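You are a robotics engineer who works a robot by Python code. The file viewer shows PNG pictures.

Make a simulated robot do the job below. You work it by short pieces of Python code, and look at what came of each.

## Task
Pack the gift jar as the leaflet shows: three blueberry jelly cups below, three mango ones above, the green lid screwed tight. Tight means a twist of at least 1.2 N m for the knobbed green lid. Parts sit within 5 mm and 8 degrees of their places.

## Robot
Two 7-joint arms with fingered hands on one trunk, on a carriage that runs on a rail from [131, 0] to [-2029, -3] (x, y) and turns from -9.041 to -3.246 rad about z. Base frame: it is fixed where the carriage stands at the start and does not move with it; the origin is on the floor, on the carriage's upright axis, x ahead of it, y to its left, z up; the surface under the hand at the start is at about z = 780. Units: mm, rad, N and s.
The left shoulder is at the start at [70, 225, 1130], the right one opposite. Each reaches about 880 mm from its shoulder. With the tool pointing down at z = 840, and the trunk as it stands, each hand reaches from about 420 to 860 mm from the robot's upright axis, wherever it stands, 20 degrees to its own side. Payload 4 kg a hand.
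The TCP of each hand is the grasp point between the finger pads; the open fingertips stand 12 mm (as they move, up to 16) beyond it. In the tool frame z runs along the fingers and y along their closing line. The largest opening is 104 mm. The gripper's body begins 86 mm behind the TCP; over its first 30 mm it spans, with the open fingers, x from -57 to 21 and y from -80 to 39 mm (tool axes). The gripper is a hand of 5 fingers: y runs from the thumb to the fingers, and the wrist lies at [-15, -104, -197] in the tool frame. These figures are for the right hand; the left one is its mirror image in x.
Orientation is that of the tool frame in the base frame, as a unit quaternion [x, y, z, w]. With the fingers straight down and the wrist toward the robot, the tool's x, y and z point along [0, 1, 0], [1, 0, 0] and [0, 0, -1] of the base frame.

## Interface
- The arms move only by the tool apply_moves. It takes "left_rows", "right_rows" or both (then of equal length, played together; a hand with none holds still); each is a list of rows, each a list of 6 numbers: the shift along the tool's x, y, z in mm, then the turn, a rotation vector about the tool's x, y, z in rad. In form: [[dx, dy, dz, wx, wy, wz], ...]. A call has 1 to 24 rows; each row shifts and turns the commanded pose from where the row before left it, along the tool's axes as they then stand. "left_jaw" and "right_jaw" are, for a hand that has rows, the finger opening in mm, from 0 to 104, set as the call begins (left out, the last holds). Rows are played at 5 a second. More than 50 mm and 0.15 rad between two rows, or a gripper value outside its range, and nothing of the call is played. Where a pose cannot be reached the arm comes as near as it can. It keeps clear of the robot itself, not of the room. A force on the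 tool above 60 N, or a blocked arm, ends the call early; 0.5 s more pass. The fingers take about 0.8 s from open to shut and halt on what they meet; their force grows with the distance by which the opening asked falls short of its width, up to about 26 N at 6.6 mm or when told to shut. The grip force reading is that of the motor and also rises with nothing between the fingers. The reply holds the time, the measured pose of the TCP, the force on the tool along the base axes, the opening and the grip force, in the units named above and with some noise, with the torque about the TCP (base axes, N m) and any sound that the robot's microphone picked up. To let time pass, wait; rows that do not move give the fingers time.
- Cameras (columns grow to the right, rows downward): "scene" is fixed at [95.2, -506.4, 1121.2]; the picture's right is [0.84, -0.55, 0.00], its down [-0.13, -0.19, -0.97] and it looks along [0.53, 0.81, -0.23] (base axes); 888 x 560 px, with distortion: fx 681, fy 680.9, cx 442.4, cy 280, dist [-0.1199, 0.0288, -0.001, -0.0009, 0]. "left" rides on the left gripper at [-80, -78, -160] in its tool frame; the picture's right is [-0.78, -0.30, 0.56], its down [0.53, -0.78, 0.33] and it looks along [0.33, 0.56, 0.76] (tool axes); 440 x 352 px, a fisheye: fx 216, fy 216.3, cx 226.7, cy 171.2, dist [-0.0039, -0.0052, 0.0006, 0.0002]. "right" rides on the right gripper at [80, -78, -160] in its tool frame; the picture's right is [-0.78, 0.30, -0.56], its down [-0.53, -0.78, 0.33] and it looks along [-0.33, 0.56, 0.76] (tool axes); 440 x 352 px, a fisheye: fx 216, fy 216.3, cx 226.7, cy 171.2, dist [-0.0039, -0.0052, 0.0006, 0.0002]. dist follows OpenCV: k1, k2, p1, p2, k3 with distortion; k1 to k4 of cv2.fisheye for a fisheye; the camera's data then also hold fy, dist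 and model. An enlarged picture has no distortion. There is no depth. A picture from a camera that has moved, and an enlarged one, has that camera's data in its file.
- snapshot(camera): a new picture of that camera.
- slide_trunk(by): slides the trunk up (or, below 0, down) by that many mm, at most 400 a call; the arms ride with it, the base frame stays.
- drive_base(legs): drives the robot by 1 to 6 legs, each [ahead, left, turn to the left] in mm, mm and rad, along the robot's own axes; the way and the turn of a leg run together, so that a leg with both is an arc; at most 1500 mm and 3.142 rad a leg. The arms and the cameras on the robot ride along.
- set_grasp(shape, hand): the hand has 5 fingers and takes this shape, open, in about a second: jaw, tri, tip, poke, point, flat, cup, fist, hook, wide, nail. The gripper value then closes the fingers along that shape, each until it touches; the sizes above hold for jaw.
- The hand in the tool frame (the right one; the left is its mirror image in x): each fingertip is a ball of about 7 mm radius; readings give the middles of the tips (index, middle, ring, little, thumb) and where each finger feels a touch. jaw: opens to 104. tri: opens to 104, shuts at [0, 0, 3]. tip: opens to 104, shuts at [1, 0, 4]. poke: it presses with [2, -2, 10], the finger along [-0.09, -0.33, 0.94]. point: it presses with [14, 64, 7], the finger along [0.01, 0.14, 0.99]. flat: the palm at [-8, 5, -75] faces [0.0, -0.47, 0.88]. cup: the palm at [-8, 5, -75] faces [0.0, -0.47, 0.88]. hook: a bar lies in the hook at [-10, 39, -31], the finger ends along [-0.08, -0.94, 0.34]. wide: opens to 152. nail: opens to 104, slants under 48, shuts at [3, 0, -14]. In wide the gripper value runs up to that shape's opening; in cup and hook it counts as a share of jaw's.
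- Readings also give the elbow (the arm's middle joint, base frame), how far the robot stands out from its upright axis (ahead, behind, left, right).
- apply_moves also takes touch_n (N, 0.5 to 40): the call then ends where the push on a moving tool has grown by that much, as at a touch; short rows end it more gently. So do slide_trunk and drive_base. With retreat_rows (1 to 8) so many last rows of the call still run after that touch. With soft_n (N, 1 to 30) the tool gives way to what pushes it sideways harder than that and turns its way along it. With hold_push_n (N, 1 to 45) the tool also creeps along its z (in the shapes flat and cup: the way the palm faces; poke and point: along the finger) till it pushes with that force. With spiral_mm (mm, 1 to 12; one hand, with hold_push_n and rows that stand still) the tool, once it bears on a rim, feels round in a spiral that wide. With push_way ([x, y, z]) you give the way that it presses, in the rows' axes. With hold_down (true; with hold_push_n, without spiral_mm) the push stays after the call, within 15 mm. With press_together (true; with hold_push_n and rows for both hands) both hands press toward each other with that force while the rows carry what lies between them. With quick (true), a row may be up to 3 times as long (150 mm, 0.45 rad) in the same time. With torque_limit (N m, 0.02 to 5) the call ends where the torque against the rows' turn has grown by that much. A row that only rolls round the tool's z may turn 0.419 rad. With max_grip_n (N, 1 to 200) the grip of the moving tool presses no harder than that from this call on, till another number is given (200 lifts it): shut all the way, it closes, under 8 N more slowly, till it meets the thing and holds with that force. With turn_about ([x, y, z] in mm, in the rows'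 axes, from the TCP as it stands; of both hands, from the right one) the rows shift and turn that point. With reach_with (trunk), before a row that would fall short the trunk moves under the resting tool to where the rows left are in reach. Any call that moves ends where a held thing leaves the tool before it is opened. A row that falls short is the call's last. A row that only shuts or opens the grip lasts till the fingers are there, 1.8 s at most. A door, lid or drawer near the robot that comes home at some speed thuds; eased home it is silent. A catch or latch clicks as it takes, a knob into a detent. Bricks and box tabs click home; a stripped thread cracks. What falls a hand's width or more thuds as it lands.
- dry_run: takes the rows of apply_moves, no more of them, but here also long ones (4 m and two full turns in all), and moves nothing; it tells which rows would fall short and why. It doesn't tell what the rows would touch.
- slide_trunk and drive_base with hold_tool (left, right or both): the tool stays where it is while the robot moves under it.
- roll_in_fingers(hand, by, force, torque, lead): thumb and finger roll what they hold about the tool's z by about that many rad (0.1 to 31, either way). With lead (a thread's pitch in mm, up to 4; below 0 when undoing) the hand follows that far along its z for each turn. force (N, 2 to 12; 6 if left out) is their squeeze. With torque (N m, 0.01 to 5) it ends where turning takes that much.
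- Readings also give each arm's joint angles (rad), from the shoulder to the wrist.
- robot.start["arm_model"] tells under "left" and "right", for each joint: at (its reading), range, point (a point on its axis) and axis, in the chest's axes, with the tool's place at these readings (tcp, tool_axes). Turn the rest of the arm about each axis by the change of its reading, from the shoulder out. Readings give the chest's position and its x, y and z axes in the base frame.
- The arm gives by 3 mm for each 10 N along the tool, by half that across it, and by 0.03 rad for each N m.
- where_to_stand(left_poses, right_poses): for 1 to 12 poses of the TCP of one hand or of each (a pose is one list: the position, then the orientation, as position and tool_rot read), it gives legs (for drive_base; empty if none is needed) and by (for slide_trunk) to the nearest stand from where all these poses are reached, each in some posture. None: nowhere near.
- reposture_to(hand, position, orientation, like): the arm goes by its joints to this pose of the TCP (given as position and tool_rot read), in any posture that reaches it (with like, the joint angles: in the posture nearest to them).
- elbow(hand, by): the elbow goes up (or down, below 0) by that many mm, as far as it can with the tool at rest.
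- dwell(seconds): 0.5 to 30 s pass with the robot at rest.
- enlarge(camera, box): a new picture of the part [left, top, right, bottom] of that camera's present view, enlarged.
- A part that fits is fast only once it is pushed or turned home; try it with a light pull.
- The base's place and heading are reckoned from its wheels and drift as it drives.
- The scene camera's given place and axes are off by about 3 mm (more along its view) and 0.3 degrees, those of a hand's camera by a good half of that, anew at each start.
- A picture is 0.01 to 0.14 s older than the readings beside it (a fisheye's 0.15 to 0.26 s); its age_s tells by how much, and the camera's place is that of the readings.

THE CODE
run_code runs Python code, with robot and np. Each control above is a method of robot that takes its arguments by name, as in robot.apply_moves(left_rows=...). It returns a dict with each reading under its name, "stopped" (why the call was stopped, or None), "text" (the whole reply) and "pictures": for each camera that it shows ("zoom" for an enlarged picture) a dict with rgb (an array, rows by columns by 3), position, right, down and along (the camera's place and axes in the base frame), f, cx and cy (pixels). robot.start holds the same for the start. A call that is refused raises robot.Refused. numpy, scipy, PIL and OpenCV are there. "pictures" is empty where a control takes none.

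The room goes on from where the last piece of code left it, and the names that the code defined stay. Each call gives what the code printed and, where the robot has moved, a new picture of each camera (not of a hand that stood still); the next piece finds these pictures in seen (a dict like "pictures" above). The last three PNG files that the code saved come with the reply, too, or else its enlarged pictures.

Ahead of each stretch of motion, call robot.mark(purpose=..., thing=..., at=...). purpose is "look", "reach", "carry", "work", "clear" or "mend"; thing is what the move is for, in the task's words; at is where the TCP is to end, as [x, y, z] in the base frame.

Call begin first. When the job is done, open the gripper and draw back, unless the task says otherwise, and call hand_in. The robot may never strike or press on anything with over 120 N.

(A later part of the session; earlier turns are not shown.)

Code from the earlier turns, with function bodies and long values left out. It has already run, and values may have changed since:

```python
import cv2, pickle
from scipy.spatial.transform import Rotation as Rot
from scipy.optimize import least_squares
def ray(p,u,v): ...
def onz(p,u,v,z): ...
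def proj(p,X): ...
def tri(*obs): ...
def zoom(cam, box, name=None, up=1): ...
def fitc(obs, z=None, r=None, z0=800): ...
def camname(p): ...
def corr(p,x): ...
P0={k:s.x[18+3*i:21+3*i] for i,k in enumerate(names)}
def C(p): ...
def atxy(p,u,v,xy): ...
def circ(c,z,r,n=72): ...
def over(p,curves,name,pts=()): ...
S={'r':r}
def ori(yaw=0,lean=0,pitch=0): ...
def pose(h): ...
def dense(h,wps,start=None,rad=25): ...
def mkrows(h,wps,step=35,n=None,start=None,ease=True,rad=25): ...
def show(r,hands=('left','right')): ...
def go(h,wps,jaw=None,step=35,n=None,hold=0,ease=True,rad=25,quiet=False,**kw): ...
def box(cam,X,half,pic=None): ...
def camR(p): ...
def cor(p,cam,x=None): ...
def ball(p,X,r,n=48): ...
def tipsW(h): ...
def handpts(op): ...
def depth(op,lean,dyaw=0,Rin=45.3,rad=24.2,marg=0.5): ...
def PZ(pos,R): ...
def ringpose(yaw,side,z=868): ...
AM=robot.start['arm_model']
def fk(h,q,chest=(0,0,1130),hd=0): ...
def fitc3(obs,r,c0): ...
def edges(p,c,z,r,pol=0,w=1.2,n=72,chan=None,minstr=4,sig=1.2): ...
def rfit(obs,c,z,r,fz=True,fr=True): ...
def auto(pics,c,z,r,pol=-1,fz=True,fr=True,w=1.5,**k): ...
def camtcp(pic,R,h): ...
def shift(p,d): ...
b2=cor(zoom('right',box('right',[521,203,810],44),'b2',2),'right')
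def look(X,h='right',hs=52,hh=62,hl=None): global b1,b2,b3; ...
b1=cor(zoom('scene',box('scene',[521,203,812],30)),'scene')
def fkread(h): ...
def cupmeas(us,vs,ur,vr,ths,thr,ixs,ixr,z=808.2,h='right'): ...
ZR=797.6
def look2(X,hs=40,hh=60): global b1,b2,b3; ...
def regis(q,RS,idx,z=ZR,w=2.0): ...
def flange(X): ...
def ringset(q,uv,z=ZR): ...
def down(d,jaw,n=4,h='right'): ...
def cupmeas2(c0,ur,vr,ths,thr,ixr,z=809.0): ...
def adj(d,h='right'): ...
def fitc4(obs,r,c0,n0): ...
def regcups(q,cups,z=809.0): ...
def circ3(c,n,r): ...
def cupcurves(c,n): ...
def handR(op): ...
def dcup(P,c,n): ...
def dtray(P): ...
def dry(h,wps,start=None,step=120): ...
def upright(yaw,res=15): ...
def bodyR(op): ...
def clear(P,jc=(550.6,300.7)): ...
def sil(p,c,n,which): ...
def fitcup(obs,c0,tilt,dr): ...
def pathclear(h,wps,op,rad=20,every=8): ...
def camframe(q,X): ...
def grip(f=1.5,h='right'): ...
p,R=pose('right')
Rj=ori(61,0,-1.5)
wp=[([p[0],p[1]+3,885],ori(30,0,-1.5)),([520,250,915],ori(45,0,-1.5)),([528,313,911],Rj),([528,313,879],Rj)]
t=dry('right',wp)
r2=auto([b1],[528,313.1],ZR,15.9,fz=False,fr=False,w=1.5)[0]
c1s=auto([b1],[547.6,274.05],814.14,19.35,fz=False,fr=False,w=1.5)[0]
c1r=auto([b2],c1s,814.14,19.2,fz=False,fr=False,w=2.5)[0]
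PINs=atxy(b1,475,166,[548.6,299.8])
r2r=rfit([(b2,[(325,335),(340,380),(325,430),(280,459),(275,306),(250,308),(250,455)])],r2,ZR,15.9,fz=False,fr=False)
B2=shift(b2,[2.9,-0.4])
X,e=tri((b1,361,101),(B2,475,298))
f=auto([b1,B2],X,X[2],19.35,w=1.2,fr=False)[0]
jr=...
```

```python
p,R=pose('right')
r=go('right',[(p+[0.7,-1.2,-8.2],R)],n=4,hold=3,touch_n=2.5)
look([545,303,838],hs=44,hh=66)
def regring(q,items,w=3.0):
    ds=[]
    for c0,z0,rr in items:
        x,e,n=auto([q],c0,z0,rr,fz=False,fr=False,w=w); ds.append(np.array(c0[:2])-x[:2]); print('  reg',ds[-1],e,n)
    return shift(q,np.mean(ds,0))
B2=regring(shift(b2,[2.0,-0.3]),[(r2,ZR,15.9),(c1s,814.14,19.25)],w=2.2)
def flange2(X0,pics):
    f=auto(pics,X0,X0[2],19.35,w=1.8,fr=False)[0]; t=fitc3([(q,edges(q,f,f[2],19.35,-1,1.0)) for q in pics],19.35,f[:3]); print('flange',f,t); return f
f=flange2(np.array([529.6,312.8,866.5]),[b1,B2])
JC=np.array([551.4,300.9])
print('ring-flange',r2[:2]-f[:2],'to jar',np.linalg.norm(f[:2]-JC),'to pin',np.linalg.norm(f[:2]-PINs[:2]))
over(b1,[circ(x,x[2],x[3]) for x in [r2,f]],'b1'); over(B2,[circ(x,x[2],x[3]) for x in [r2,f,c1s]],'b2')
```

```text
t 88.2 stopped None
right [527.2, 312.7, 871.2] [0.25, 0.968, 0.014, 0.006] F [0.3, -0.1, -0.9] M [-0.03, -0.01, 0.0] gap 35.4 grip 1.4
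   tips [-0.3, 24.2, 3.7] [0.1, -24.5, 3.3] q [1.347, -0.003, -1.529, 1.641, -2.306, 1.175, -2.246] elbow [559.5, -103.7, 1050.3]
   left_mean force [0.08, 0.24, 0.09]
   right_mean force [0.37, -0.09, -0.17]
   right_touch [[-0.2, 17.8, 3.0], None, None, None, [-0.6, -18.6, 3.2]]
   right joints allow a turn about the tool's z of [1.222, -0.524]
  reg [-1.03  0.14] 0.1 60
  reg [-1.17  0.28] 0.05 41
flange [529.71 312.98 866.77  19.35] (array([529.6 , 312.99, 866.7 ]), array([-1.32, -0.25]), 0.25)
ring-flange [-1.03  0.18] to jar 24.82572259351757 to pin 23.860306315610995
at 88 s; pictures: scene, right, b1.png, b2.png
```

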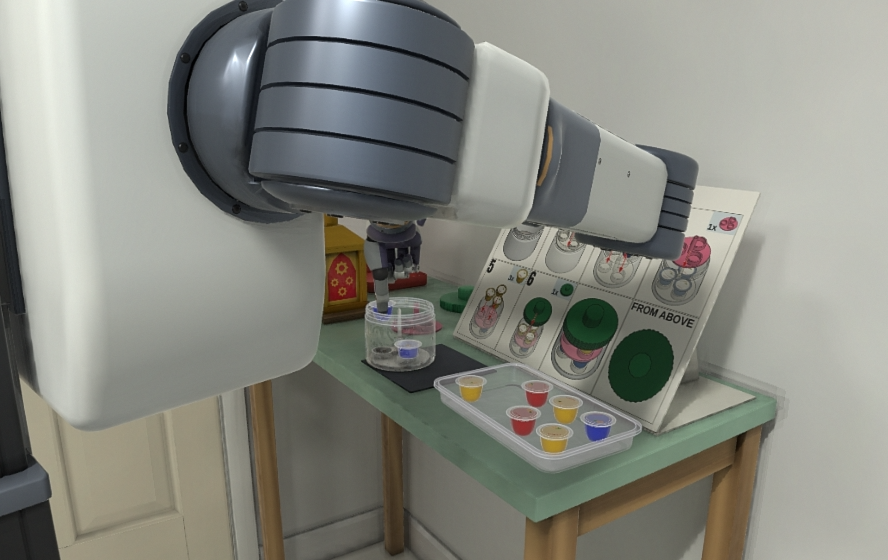

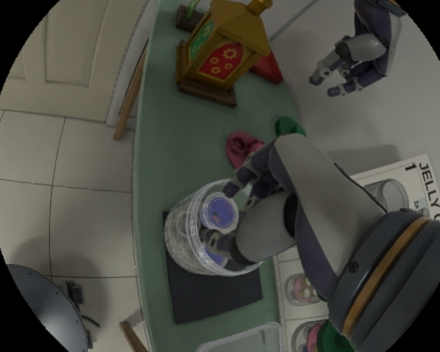

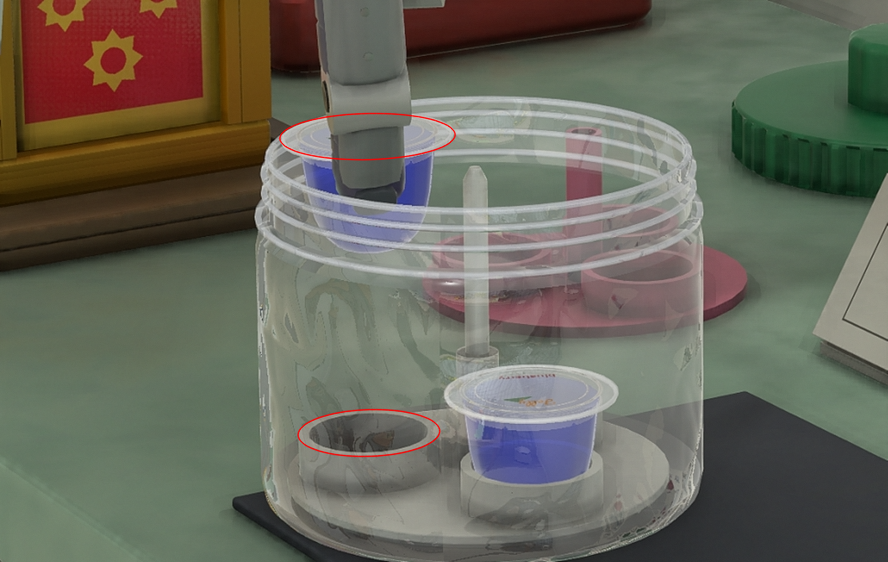

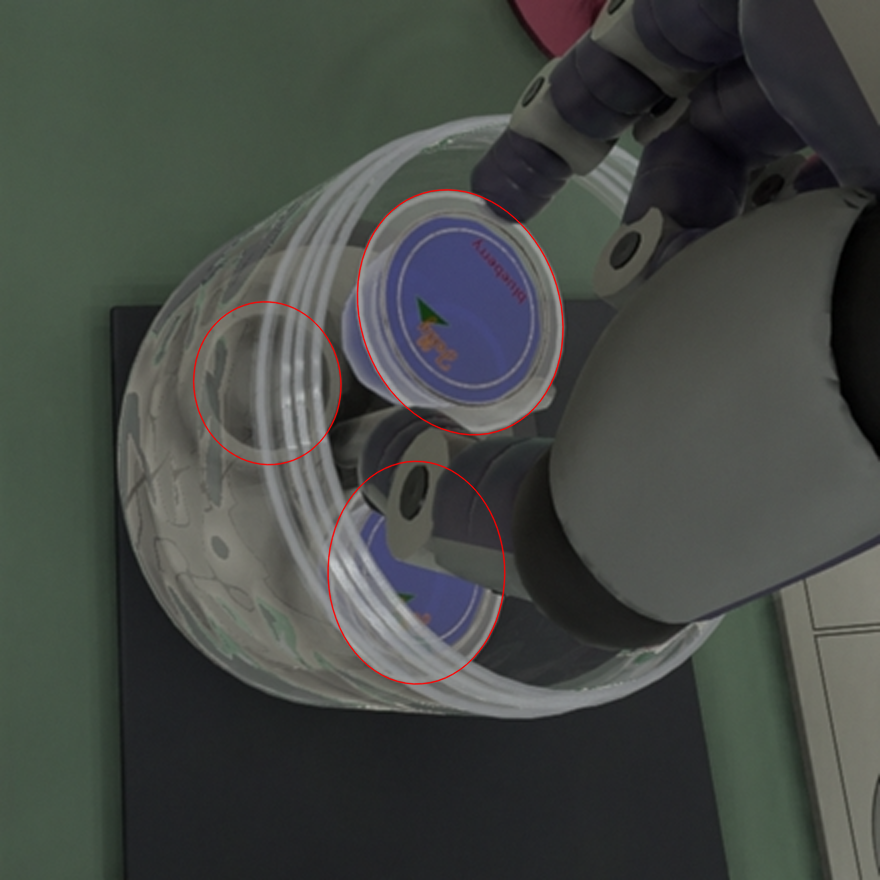

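```python
robot.mark(purpose='clear',thing='blueberry jelly cup',at=[527.2,312.7,871.2])
r=robot.apply_moves(right_rows=[[0]*6]*4,right_jaw=40); S['r']=r; show(r,('right',))
look2([545,303,828],44,66)
```

```text
t 89.6 stopped None
right [527.2, 312.8, 871.4] [0.25, 0.968, 0.014, 0.006] F [0.0, -0.4, 0.4] M [0.02, -0.02, -0.02] gap 39.9 grip 0.0
   tips [0.3, 26.7, 3.7] [-0.2, -27.4, 3.8] q [1.347, -0.003, -1.529, 1.641, -2.306, 1.175, -2.246] elbow [559.5, -103.7, 1050.3]
   left_mean force [-0.26, 0.04, 0.03]
   right_mean force [0.12, 0.09, 0.03]
   right joints allow a turn about the tool's z of [1.222, -0.524]
at 90 s; pictures: scene, right, b1.png, b2.png, b3.png
```

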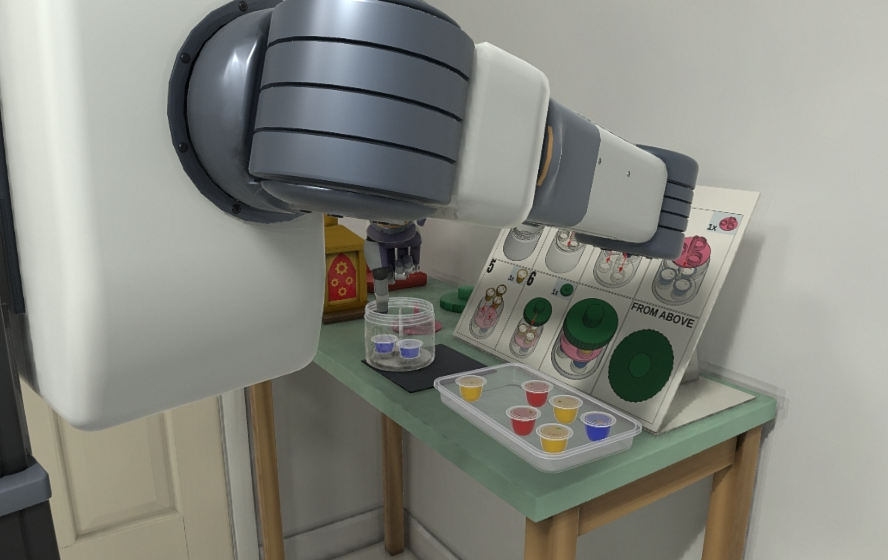

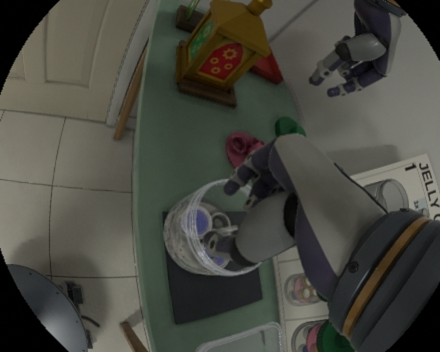

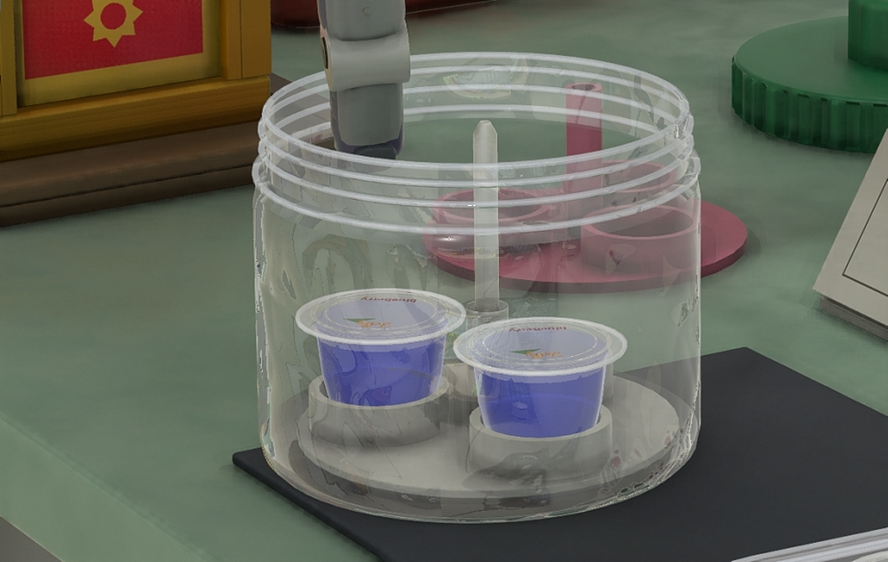

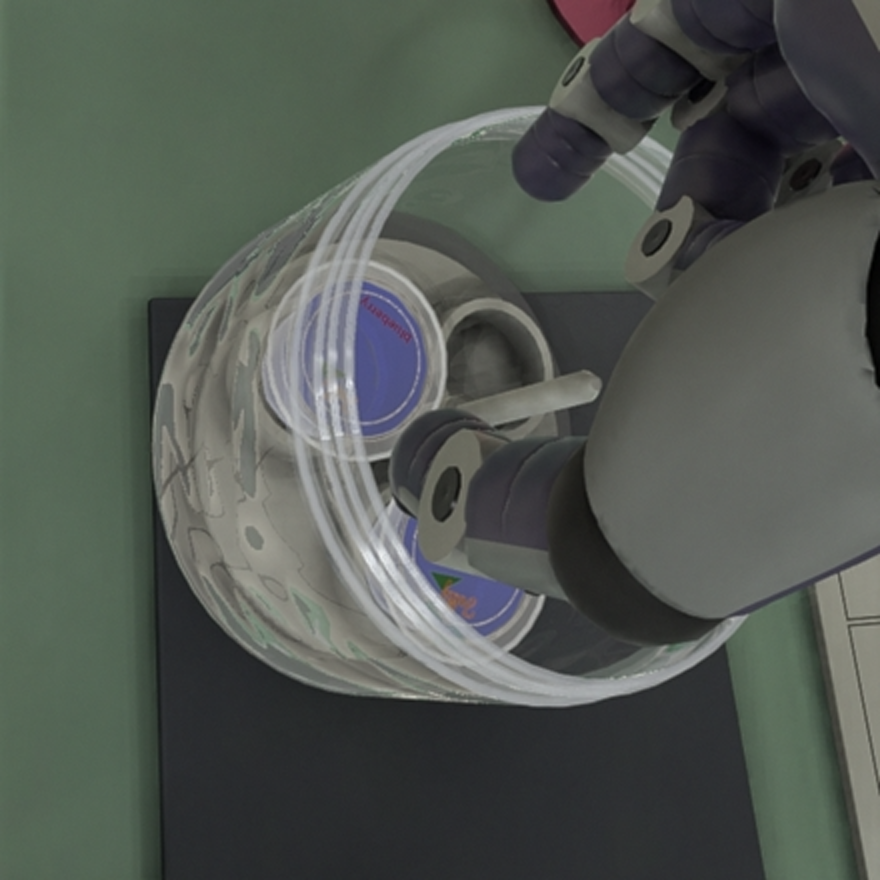

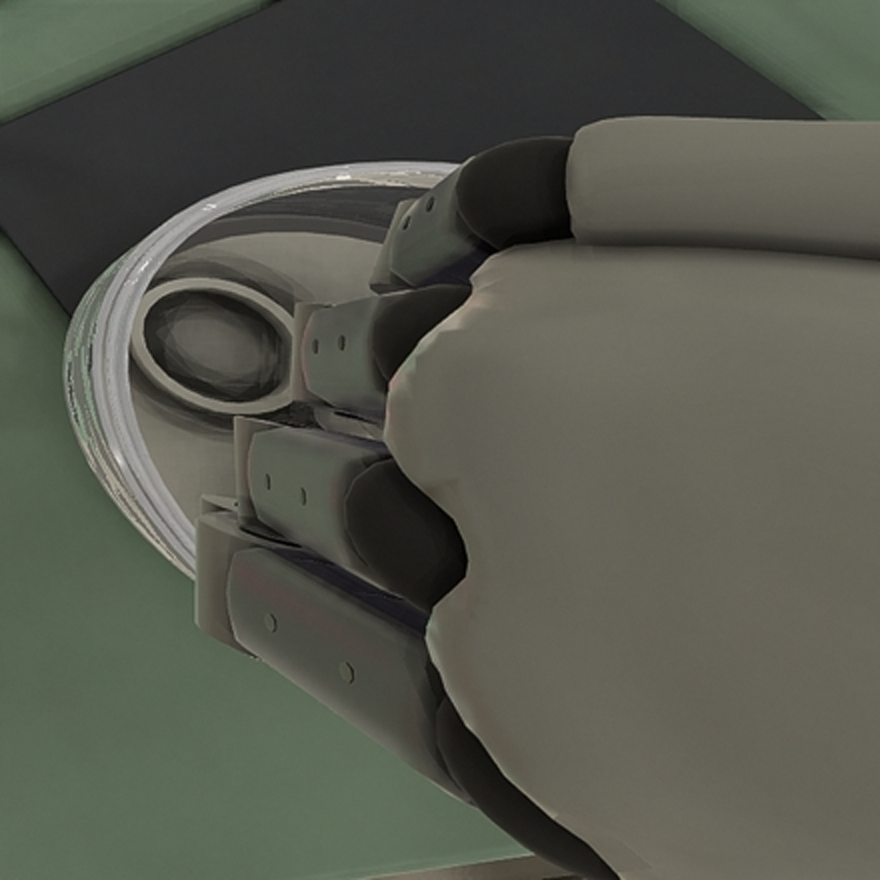

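```python
p,R=pose('right')
B3c=auto([cor(zoom('scene',box('scene',[598,-42,805],30)),'scene')],[598.5,-41],809,19.4,fz=False,w=3); print(B3c); B3c=B3c[0]
Rg=ori(24,0,-1.5)
wp=[(p+[0,0,30],R),([590,30,890],ori(30,0,-1.5)),([B3c[0]-1,B3c[1]+.5,826],Rg)]
dry('right',wp)
for yaw in(90,100,110,118,-62,-50):
    print(yaw); Rj=ori(yaw,0,-1.5)
    dry('right',wp+[([598,-41,880],Rg),([580,200,915],ori((yaw+24)/2,0,-1.5)),([573,311,912],Rj),([573,311,871],Rj)])
```

```text
(array([599.81, -40.17, 809.  ,  19.42]), 0.13, 74)
5 rows: every row is in reach
right 
90
12 rows: right hand would fall short: row 11, 12 (row 11: joint 7 at its end (1 is at the shoulder); short by 10.0 mm and 0.052 rad; another posture of the arm reaches the last pose; with reach_with the robot looks for a place from which the rows are in reach)
right 
100
12 rows: right hand would fall short: row 11, 12 (row 11: joint 7 at its end (1 is at the shoulder); short by 36.0 mm and 0.209 rad; another posture of the arm reaches the last pose; with reach_with the robot looks for a place from which the rows are in reach)
right 
110
12 rows: every row is in reach
right 
118
12 rows: every row is in reach
right 
-62
12 rows: right hand would fall short: row 11, 12 (row 11: joint 2, 6 at its end (1 is at the shoulder); short by 46.0 mm and 0.314 rad; no clear posture reaches the last pose from here; it does with the tool turned by [0.454, 0.244, 0.0] rad about the base axes; with reach_with the robot looks for a place from which the rows are in reach)
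right 
-50
12 rows: right hand would fall short: row 11, 12 (row 11: joint 2 at its end (1 is at the shoulder); short by 37.0 mm and 0.209 rad; no clear posture reaches the last pose from here; it does with the tool turned by [0.401, 0.332, 0.0] rad about the base axes; with reach_with the robot looks for a place from which the rows are in reach)
right
at 90 s; pictures: scene, 376_zoom.png
```

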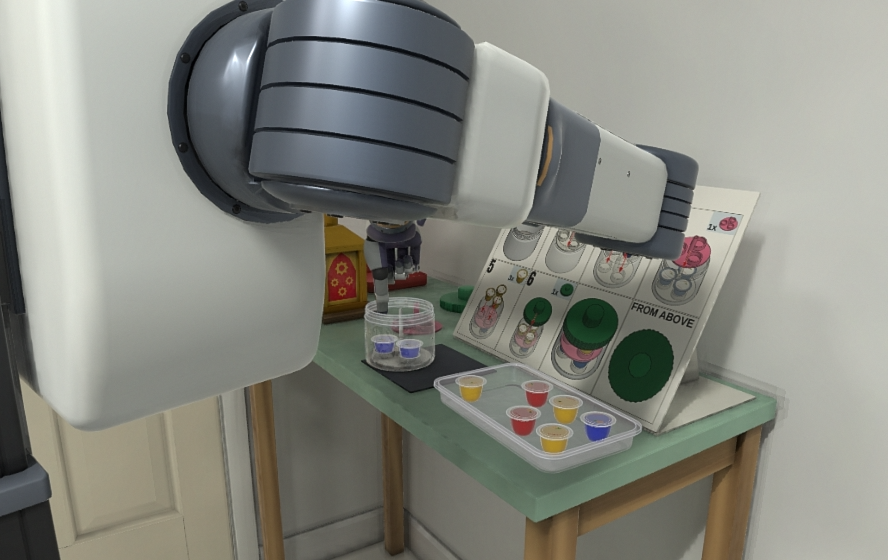

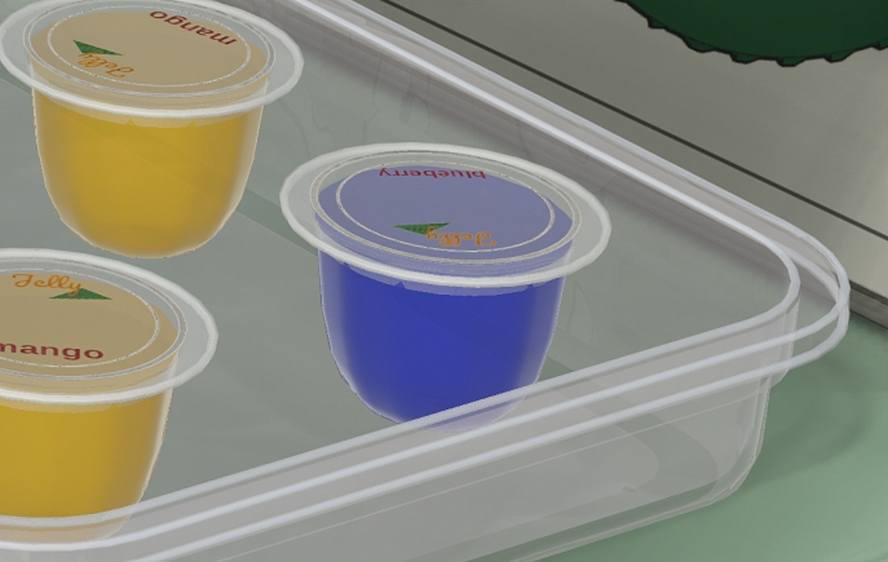

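```python
def chest():
    r=S['r']; return np.array(r['chest position']),np.array(r['chest axes']).T
def ik(h,pos,R,q0,ez=None,dz=0):
    ch,A=chest(); ch=ch+[0,0,dz]
    def res(q):
        p,Rr,pts=fk(h,q,(0,0,0),0); p=A@p+ch; e=A@pts[3]+ch
        out=list(p-pos)+list(200*(Rot.from_matrix(A)*Rr*R.inv()).as_rotvec())
        if ez is not None: out.append(.3*(e[2]-ez))
        return out+list(.02*(q-q0))
    s=least_squares(res,q0); p,Rr,pts=fk(h,s.x,(0,0,0),0)
    return s.x,A@pts[3]+ch,float(np.linalg.norm(s.fun[:6]))
q0=np.array(S['r']['right_joint angles'])
for ez in(1200,1130,1050,1000,950):
    q=q0.copy()
    for yaw in(61,75,90,100,110,118):
        q,e,err=ik('right',np.array([573,311,871.]),ori(yaw,0,-1.5),q,ez)
        if yaw in(90,100,118): print(ez,yaw,q,e,round(err,1))
print(np.array(AM['right']['range']).T)
```

```text
1200 90 [ 1.82 -0.06 -2.09  1.38 -1.13  0.44 -3.23] [ 556.93  -88.02 1200.  ] 0.0
1200 100 [ 1.82 -0.09 -2.13  1.3  -0.74  0.49 -3.72] [ 554.1   -80.62 1200.  ] 0.0
1200 118 [ 1.83 -0.18 -2.23  1.12 -0.25  0.72 -4.37] [ 542.04  -53.71 1200.  ] 0.0
1130 90 [ 1.59  0.03 -1.79  1.38 -1.52  0.69 -3.12] [ 573.22 -112.35 1130.  ] 0.0
1130 100 [ 1.59  0.01 -1.79  1.3  -1.28  0.71 -3.48] [ 571.53 -106.46 1130.  ] 0.0
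1130 118 [ 1.6  -0.06 -1.82  1.12 -0.91  0.87 -4.05] [ 564.08  -84.14 1130.  ] 0.0
1050 90 [ 1.34  0.04 -1.45  1.38 -1.81  0.96 -3.15] [ 565.83 -118.12 1050.  ] 0.0
1050 100 [ 1.34  0.02 -1.43  1.3  -1.65  0.99 -3.44] [ 564.08 -111.77 1050.  ] 0.0
1050 118 [ 1.33 -0.05 -1.39  1.12 -1.42  1.13 -3.92] [ 556.53  -88.62 1050.  ] 0.0
1000 90 [ 1.17 -0.   -1.23  1.38 -1.99  1.14 -3.22] [ 547.21 -109.85 1000.  ] 0.0
1000 100 [ 1.17 -0.03 -1.19  1.3  -1.86  1.17 -3.48] [ 544.69 -102.05 1000.  ] 0.0
1000 118 [ 1.16 -0.11 -1.09  1.12 -1.72  1.32 -3.92] [ 534.23  -75.16 1000.  ] 0.0
950 90 [ 0.99 -0.09 -0.98  1.38 -2.2   1.32 -3.34] [512.73 -88.14 950.  ] 0.0
950 100 [ 0.98 -0.13 -0.91  1.3  -2.12  1.38 -3.58] [507.44 -76.53 950.  ] 0.0
950 118 [ 0.95 -0.28 -0.68  1.12 -2.16  1.59 -4.02] [482.81 -34.75 950.  ] 0.0
[[-1.15 -0.4  -2.57  0.03 -2.86 -2.01 -3.  ]
 [ 2.97  2.57  2.57  2.51  2.86  2.01  3.  ]]
at 90 s; pictures: none, as the robot has not moved
```

```python
p,R=pose('right')
wp=[(p+[0,0,30],R),([585,40,890],ori(30,0,-1.5)),([B3c[0]-1,B3c[1]+.5,826],Rg)]
robot.mark(purpose='reach',thing='blueberry jelly cup',at=[float(B3c[0]),float(B3c[1]),813])
r=go('right',wp,step=38,rad=20,hold=3,jaw=45)
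look([B3c[0],B3c[1],815],hs=36,hh=58)
```

```text
t 92.7 stopped None
right [598.8, -39.6, 826.1] [0.544, 0.839, 0.011, 0.006] F [0.1, 0.2, 0.6] M [-0.03, 0.0, 0.02] gap 44.5 grip 0.1
   tips [0.1, 29.8, 4.3] [0.1, -30.0, 2.8] q [1.189, 0.972, -1.543, 2.33, -2.566, 1.283, -1.843] elbow [496.6, -418.0, 1046.3]
   left_mean force [0.15, 0.0, 0.4]
   right_mean force [0.12, -0.09, -0.1]
   right joints allow a turn about the tool's z of [5.236, -0.698]
at 93 s; pictures: scene, right, b1.png, b2.png
```

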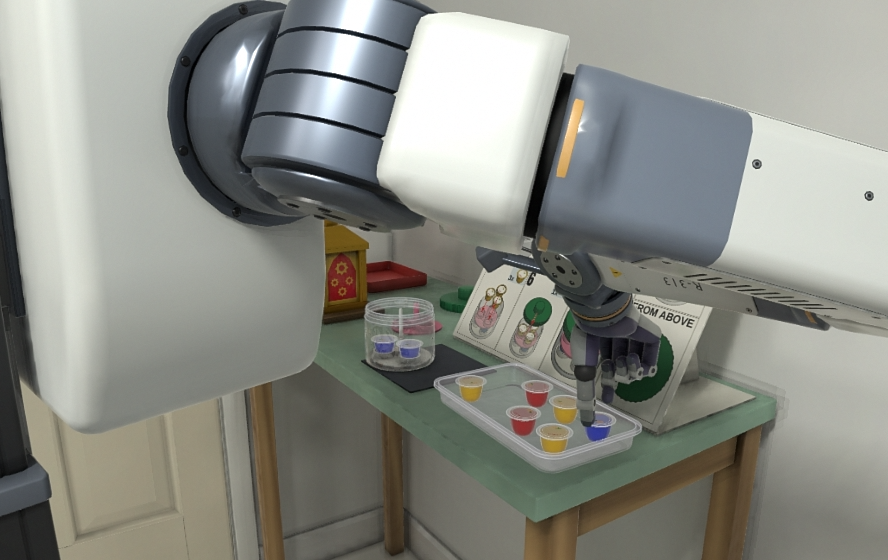

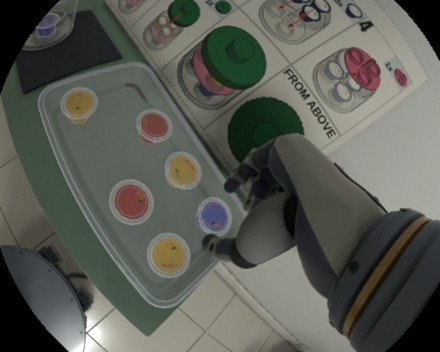

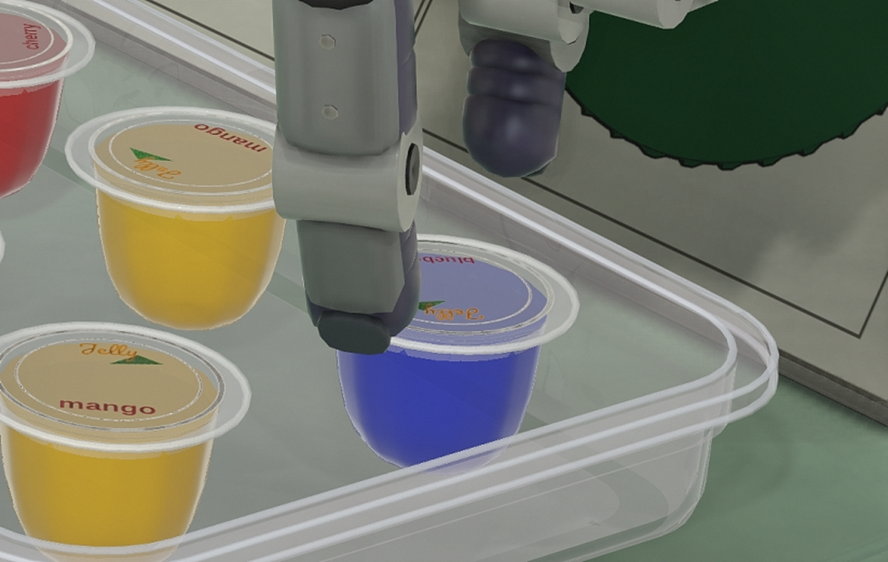

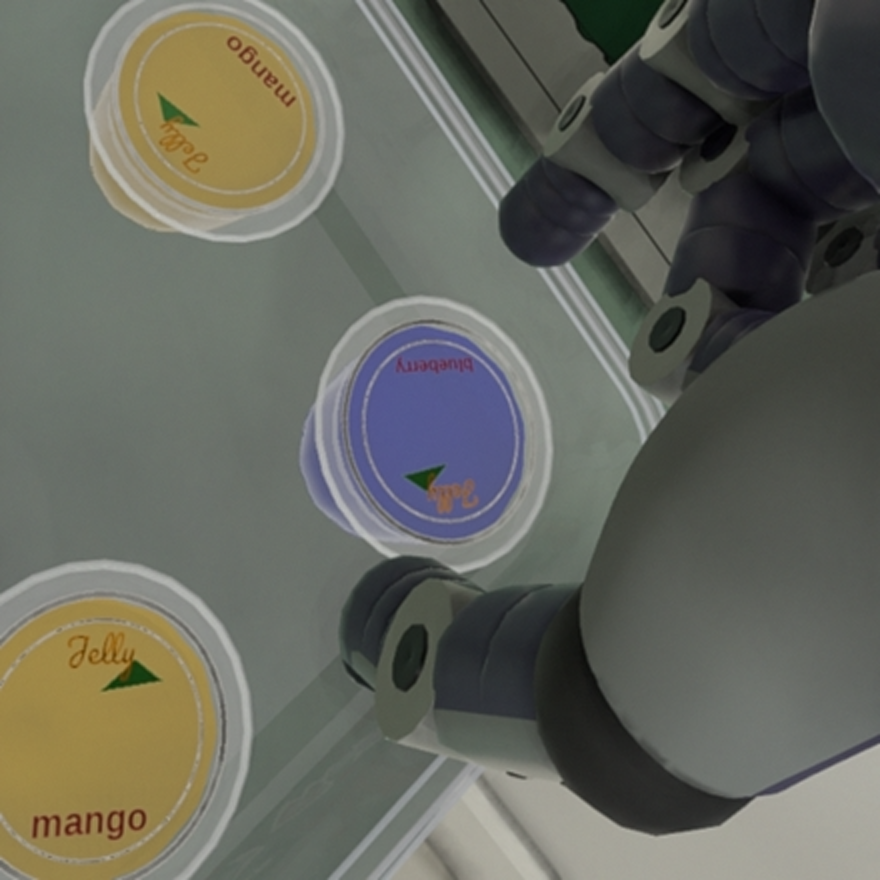

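```python
ZF=809.2
cs,mid=cupmeas(440,294,435,435,(362,289),(399,615),(511,129),(544,221),z=ZF)
cr=auto([b2],onz(b2,435,435,ZF),ZF,19.1,fz=False,w=2)[0]; B2=shift(b2,cs[:2]-cr[:2])
print('Y2',auto([b1],[602.5,13.5],ZF,19.4,fz=False,w=3)[0],auto([B2],[602.5,13.5],ZF,19.15,fz=False,w=3)[0])
print('Y3',auto([b1],[539.5,-36.5],ZF,19.4,fz=False,w=3)[0],auto([B2],[539.5,-36.5],ZF,19.15,fz=False,w=3)[0])
for u,v in[(358,5),(493,215),(545,285),(638,440),(330,878),(445,757)]: print(onz(B2,u,v,805.5))
```

```text
[599.25 -40.17 809.2   19.6 ] [600.1  -40.88 809.2   19.17]
[572.76 -50.43 820.06] [626.68 -26.79 822.35] [0.52, 0.52] [0.4, 0.4] mid-tcp [0.52 1.12 4.93] cup-mid (tool) [-1.26 -1.37 11.97]
Y2 [602.85  12.94 809.2   19.56] [602.66  13.64 809.2   19.16]
Y3 [539.85 -36.45 809.2   19.45] [539.55 -36.44 809.2   19.09]
[636.37  15.18 805.5 ]
[632.74 -23.35 805.5 ]
[632.63 -36.99 805.5 ]
[628.9  -64.73 805.5 ]
[551.41 -70.06 805.5 ]
[572.34 -72.03 805.5 ]
at 93 s; pictures: none, as the robot has not moved
```

```python
p,R=pose('right')
tg=p+R.apply([-1.26,-1.1,13.6]); Rn=Rot.from_euler('z',4,degrees=True)*R
rows=mkrows('right',[([tg[0],tg[1],p[2]-4],Rn)],n=1)+[list(map(float,Rn.inv().apply([0,0,-w*(p[2]-4-tg[2])])))+[0,0,0] for w in(.4,.4,.2)]+[[0]*6]*3
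r=robot.apply_moves(right_rows=rows); S['r']=r; show(r,('right',))
look([cs[0],cs[1],810],hs=32,hh=44)
```

```text
t 94.2 stopped None
right [597.5, -41.5, 811.3] [0.515, 0.857, 0.011, 0.005] F [0.5, 0.2, 0.7] M [0.03, 0.02, 0.03] gap 44.5 grip 0.0
   tips [0.1, 29.8, 4.3] [0.1, -30.0, 2.8] q [1.166, 0.993, -1.564, 2.307, -2.587, 1.196, -1.906] elbow [490.5, -424.2, 1045.0]
   left_mean force [-0.15, -0.04, 0.08]
   right_mean force [0.02, -0.16, -0.09]
   right joints allow a turn about the tool's z of [5.411, -0.698]
at 94 s; pictures: scene, right, b1.png, b2.png
```

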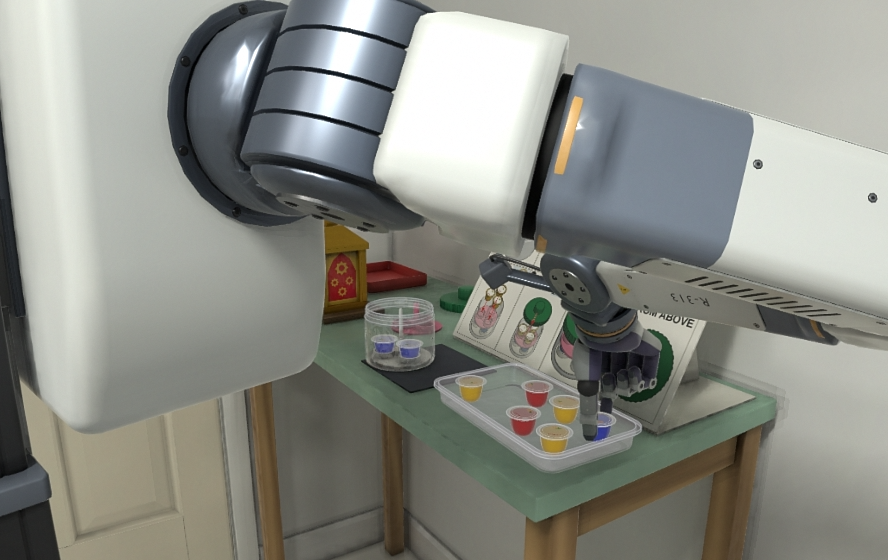

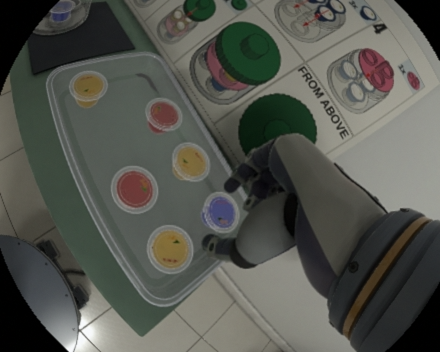

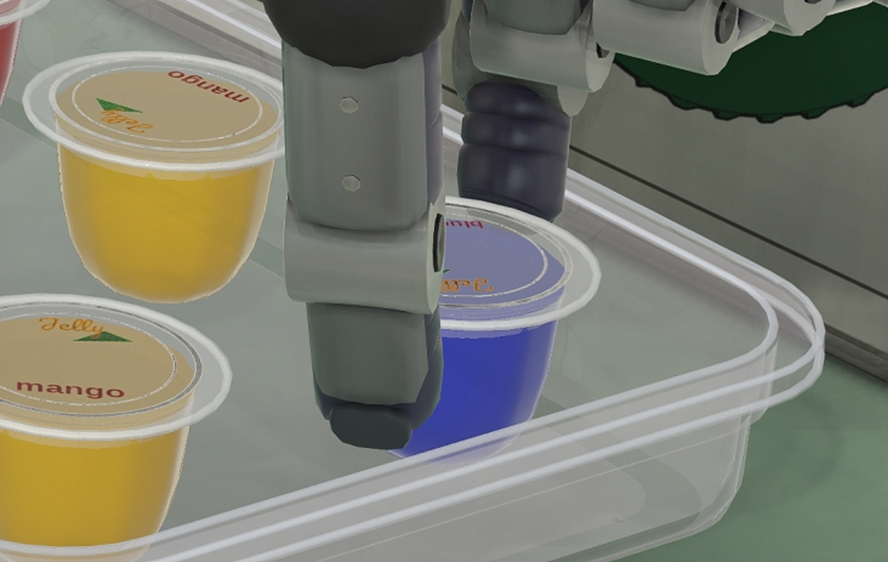

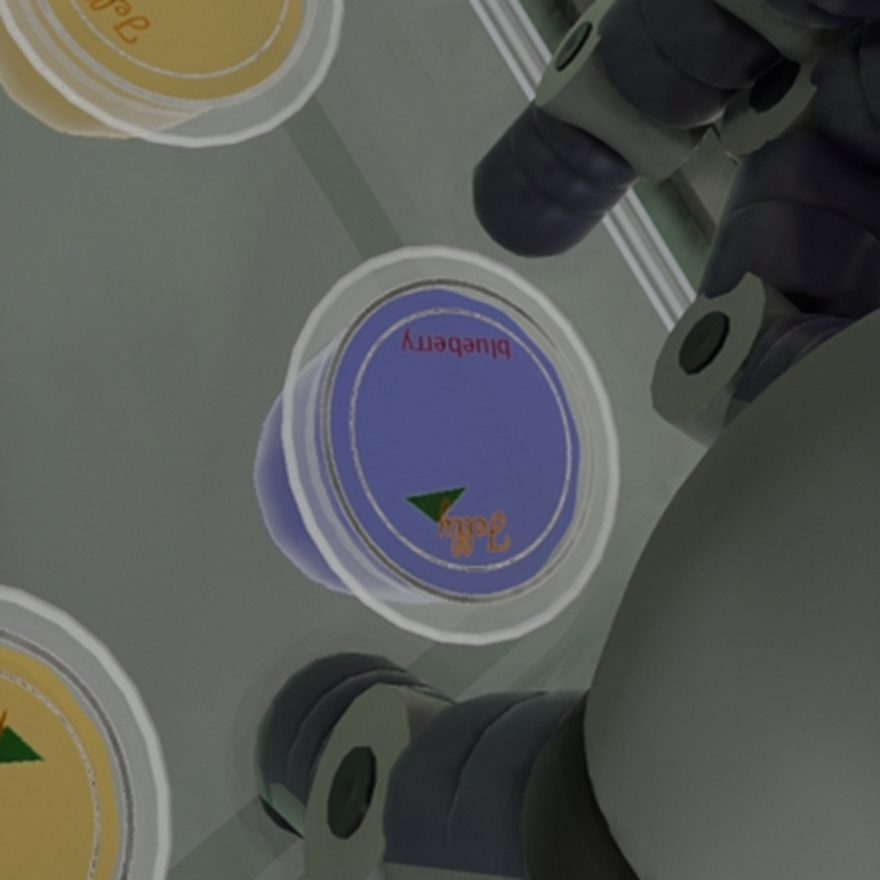

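```python
def cupmeas3(c0,ur,vr,ths,thr,ixs,ixr,z=809.2,cs=None):
    if cs is None: cs=auto([b1],c0,z,19.45,fz=False,fr=False,w=1.5)[0]
    cr=auto([b2],onz(b2,ur,vr,z),z,19.1,fz=False,w=2)[0]
    B2=shift(b2,cs[:2]-cr[:2]); print(cs,cr)
    th,e1=tri((b1,*ths),(B2,*thr)); ix,e2=tri((b1,*ixs),(B2,*ixr)); mid=(th+ix)/2
    p,R=pose('right');print(th,ix,e1,e2,'mid-tcp',R.inv().apply(mid-p),'cup-mid (tool)',R.inv().apply(cs[:3]-mid))
    print('cam frame: cup',camframe(B2,cs[:3]),'th',camframe(B2,th),'ix',camframe(B2,ix))
    return cs,mid,R.inv().apply(cs[:3]-mid)-[0,-0.3,-1.7]
cs,mid,d=cupmeas3(cs,451,445,(377.5,375),(337,734),(512,183),(533,196)); print(d)
```

```text
[599.34 -40.28 809.2   19.45] [599.34 -40.43 809.2   19.17]
[573.8  -53.99 805.61] [625.73 -26.75 807.7 ] [0.48, 0.48] [0.36, 0.36] mid-tcp [-0.08  2.42  4.7 ] cup-mid (tool) [ 0.29 -0.28 -2.55]
cam frame: cup [ -3.89  37.28 194.04] th [-13.94  60.89 180.1 ] ix [  3.95  15.26 212.36]
[ 0.29  0.02 -0.85]
at 94 s; pictures: none, as the robot has not moved
```

```python
old=b1
adj([0.2,0,-0.9])
look([cs[0],cs[1],810],hs=32,hh=44)
def track(p0,p1,u,v,half=28,search=40):
    # follow a patch from one enlarged picture to the next
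    X=ray(p0,u,v); u1,v1=proj(p1,X[0]+X[1]*500)[0]
    g0=cv2.cvtColor(p0['rgb'],cv2.COLOR_RGB2GRAY).astype(np.float32); g1=cv2.cvtColor(p1['rgb'],cv2.COLOR_RGB2GRAY).astype(np.float32)
    s=p1['f']/p0['f']; T=cv2.warpAffine(g0,np.array([[s,0,half-s*u],[0,s,half-s*v]]),(2*half+1,2*half+1))
    Wn=cv2.getRectSubPix(g1,(2*(half+search)+1,)*2,(float(u1),float(v1)))
    m=cv2.matchTemplate(Wn,T,cv2.TM_CCOEFF_NORMED); j,i=np.unravel_index(m.argmax(),m.shape)
    def sub(a,b,c): return .5*(a-c)/(a-2*b+c)
    di=sub(*m[j,i-1:i+2]) if 0<i<m.shape[1]-1 else 0; dj=sub(*m[j-1:j+2,i]) if 0<j<m.shape[0]-1 else 0
    return np.array([i+di-search,j+dj-search]),np.array([u1,v1]),float(m.max())
print(track(old,b1,351,183),track(old,b1,349,104), 'mm per px',700/b1['f'])
```

```text
t 94.9 stopped None
right [598.8, -42.2, 812.6] [0.516, 0.857, 0.012, 0.005] F [0.2, 0.4, -1.1] M [-0.03, 0.0, -0.01] gap 44.5 grip 0.0
   tips [0.1, 29.8, 4.3] [0.1, -30.0, 2.8] q [1.168, 0.995, -1.562, 2.309, -2.585, 1.197, -1.906] elbow [490.1, -422.3, 1045.0]
   left_mean force [0.0, -0.09, -0.35]
   right_mean force [0.01, 0.28, 0.11]
   right joints allow a turn about the tool's z of [5.411, -0.698]
(array([ 0.46, -8.26]), array([350.99, 183.14]), 0.8955540657043457) (array([ 0.51, -8.01]), array([349.  , 104.14]), 0.8938940167427063) mm per px 0.12225365887736211
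at 95 s; pictures: scene, b1.png, b2.png
```

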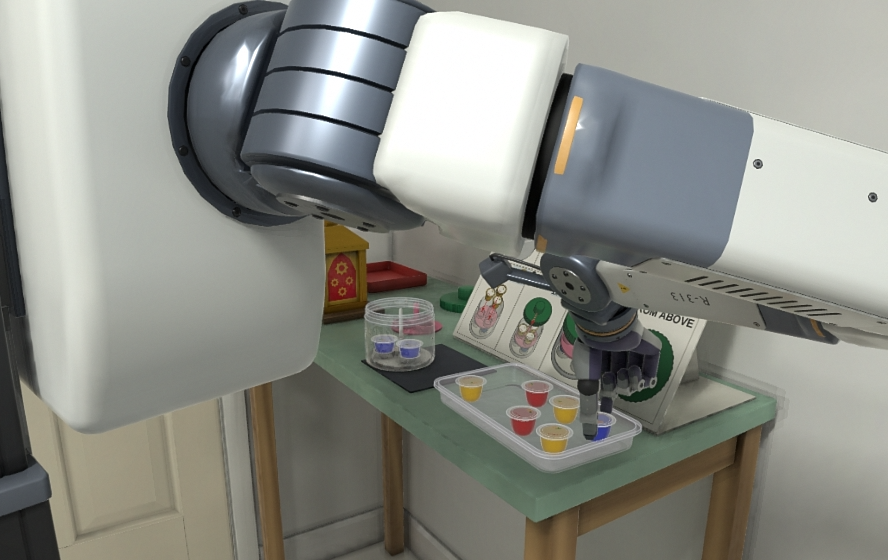

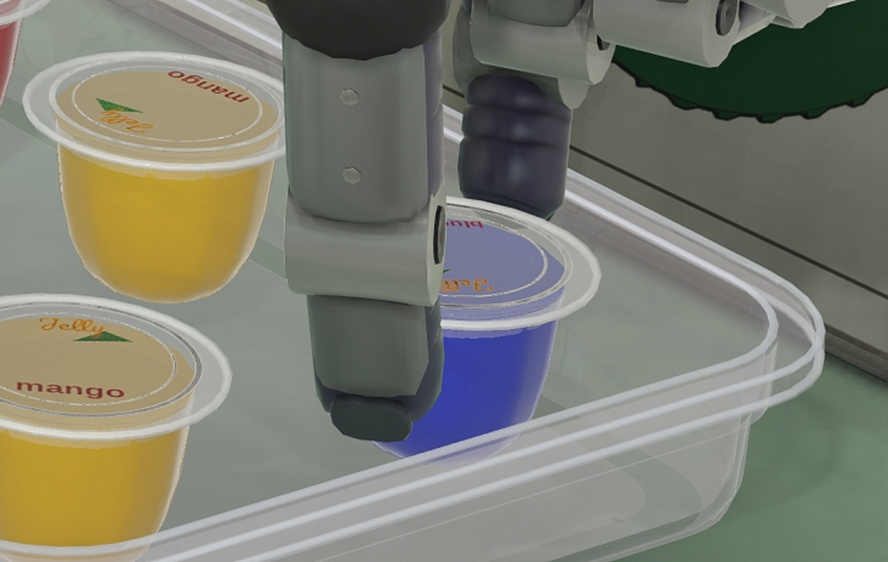

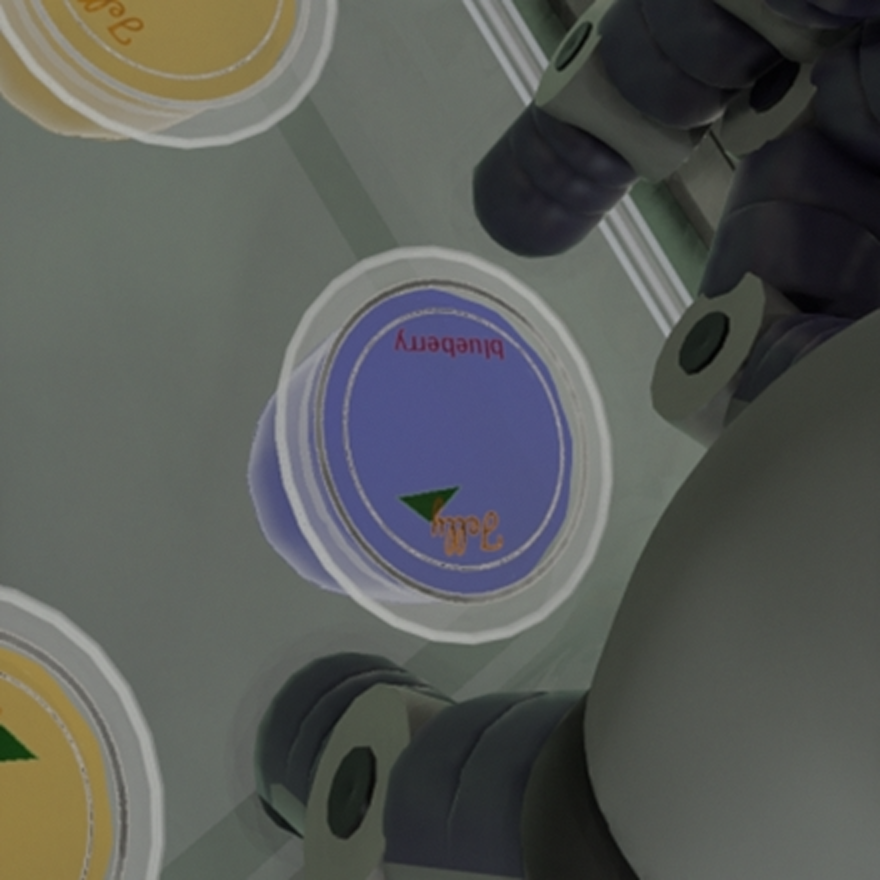

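```python
r=grip()
print(r['text'] if isinstance(r,dict) else r)
```

```text
t 96.5 stopped None
right [598.8, -42.1, 812.6] [0.516, 0.857, 0.012, 0.005] F [1.0, 1.3, -0.2] M [0.01, 0.0, 0.0] gap 35.2 grip 1.4
   tips [0.3, 25.9, 4.4] [-0.2, -24.2, 2.9] q [1.168, 0.995, -1.562, 2.309, -2.585, 1.197, -1.906] elbow [490.1, -422.3, 1045.0]
   left_mean force [-0.24, 0.11, -0.06]
   right_mean force [-0.04, -0.04, -0.03]
   right_touch [[-0.6, 19.9, 4.4], None, None, None, [1.0, -18.3, 2.6]]
   right joints allow a turn about the tool's z of [5.411, -0.698]
time_s: 96.5
left_position: [657.1, 454.3, 959.7]
left_tool_rot: [0.697, 0.717, 0.001, -0.001]
left_contact_force: [-0.3, -0.3, -0.5]
left_mean force: [-0.24, 0.11, -0.06]
left_moment: [0.01, 0.02, 0.01]
left_finger_gap: 28.4
left_gripper_force: 0.0
left_shape: tip
left_fingertips: [[0.3, 21.9, 4.2], [7.9, -4.0, -47.2], [24.4, -7.9, -54.6], [35.6, -7.7, -61.0], [0.0, -21.5, 2.9]]
left_joint angles: [0.867, 0.712, -0.354, 1.665, 0.86, -1.593, 0.164]
left_elbow: [295.3, 496.7, 971.3]
right_position: [598.8, -42.1, 812.6]
right_tool_rot: [0.516, 0.857, 0.012, 0.005]
right_contact_force: [1.0, 1.3, -0.2]
right_mean force: [-0.04, -0.04, -0.03]
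right_moment: [0.01, 0.0, 0.0]
right_finger_gap: 35.2
right_gripper_force: 1.4
right_shape: tip
right_fingertips: [[0.3, 25.9, 4.4], [-8.8, -4.6, -49.2], [-25.6, -6.8, -58.3], [-37.0, -8.2, -64.1], [-0.2, -24.2, 2.9]]
right_touch: [[-0.6, 19.9, 4.4], -, -, -, [1.0, -18.3, 2.6]]
right_joint angles: [1.168, 0.995, -1.562, 2.309, -2.585, 1.197, -1.906]
right_elbow: [490.1, -422.3, 1045.0]
right joints allow a turn about the tool's z of: [5.411, -0.698]
trunk travel left (down, up): [-622.0, 318.0]
robot x, y, heading: [125.2, 1.0, 0.239]
stands out: [671.0, 2336.0, 680.0, 562.0]
chest position: [123.9, -0.4, 1122.5]
chest axes: [[0.9717, 0.2363, 0.0], [-0.2363, 0.9717, 0.0], [0.0, 0.0, 1.0]]
at 96 s; pictures: scene, right
```

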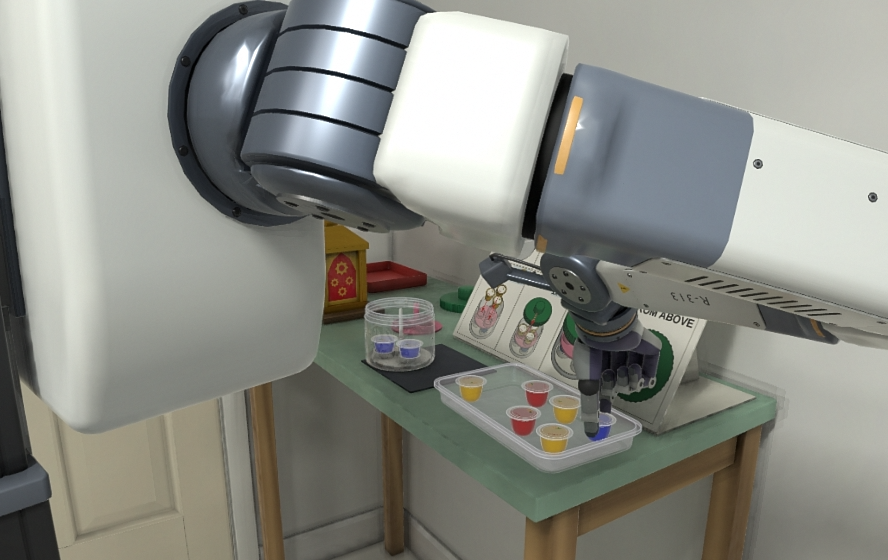

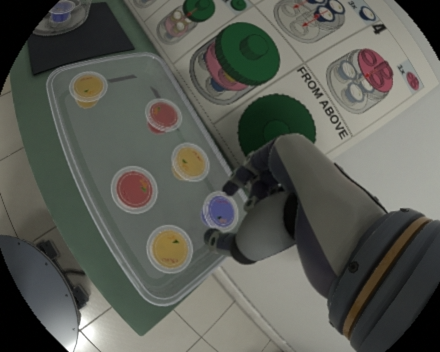

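```python
look([599.3,-40.3,809.2])
b3=cor(zoom('left',[372,192,440,272],'b3',2),'left')
```

```text
at 96 s; pictures: b1.png, b2.png, b3.png
```

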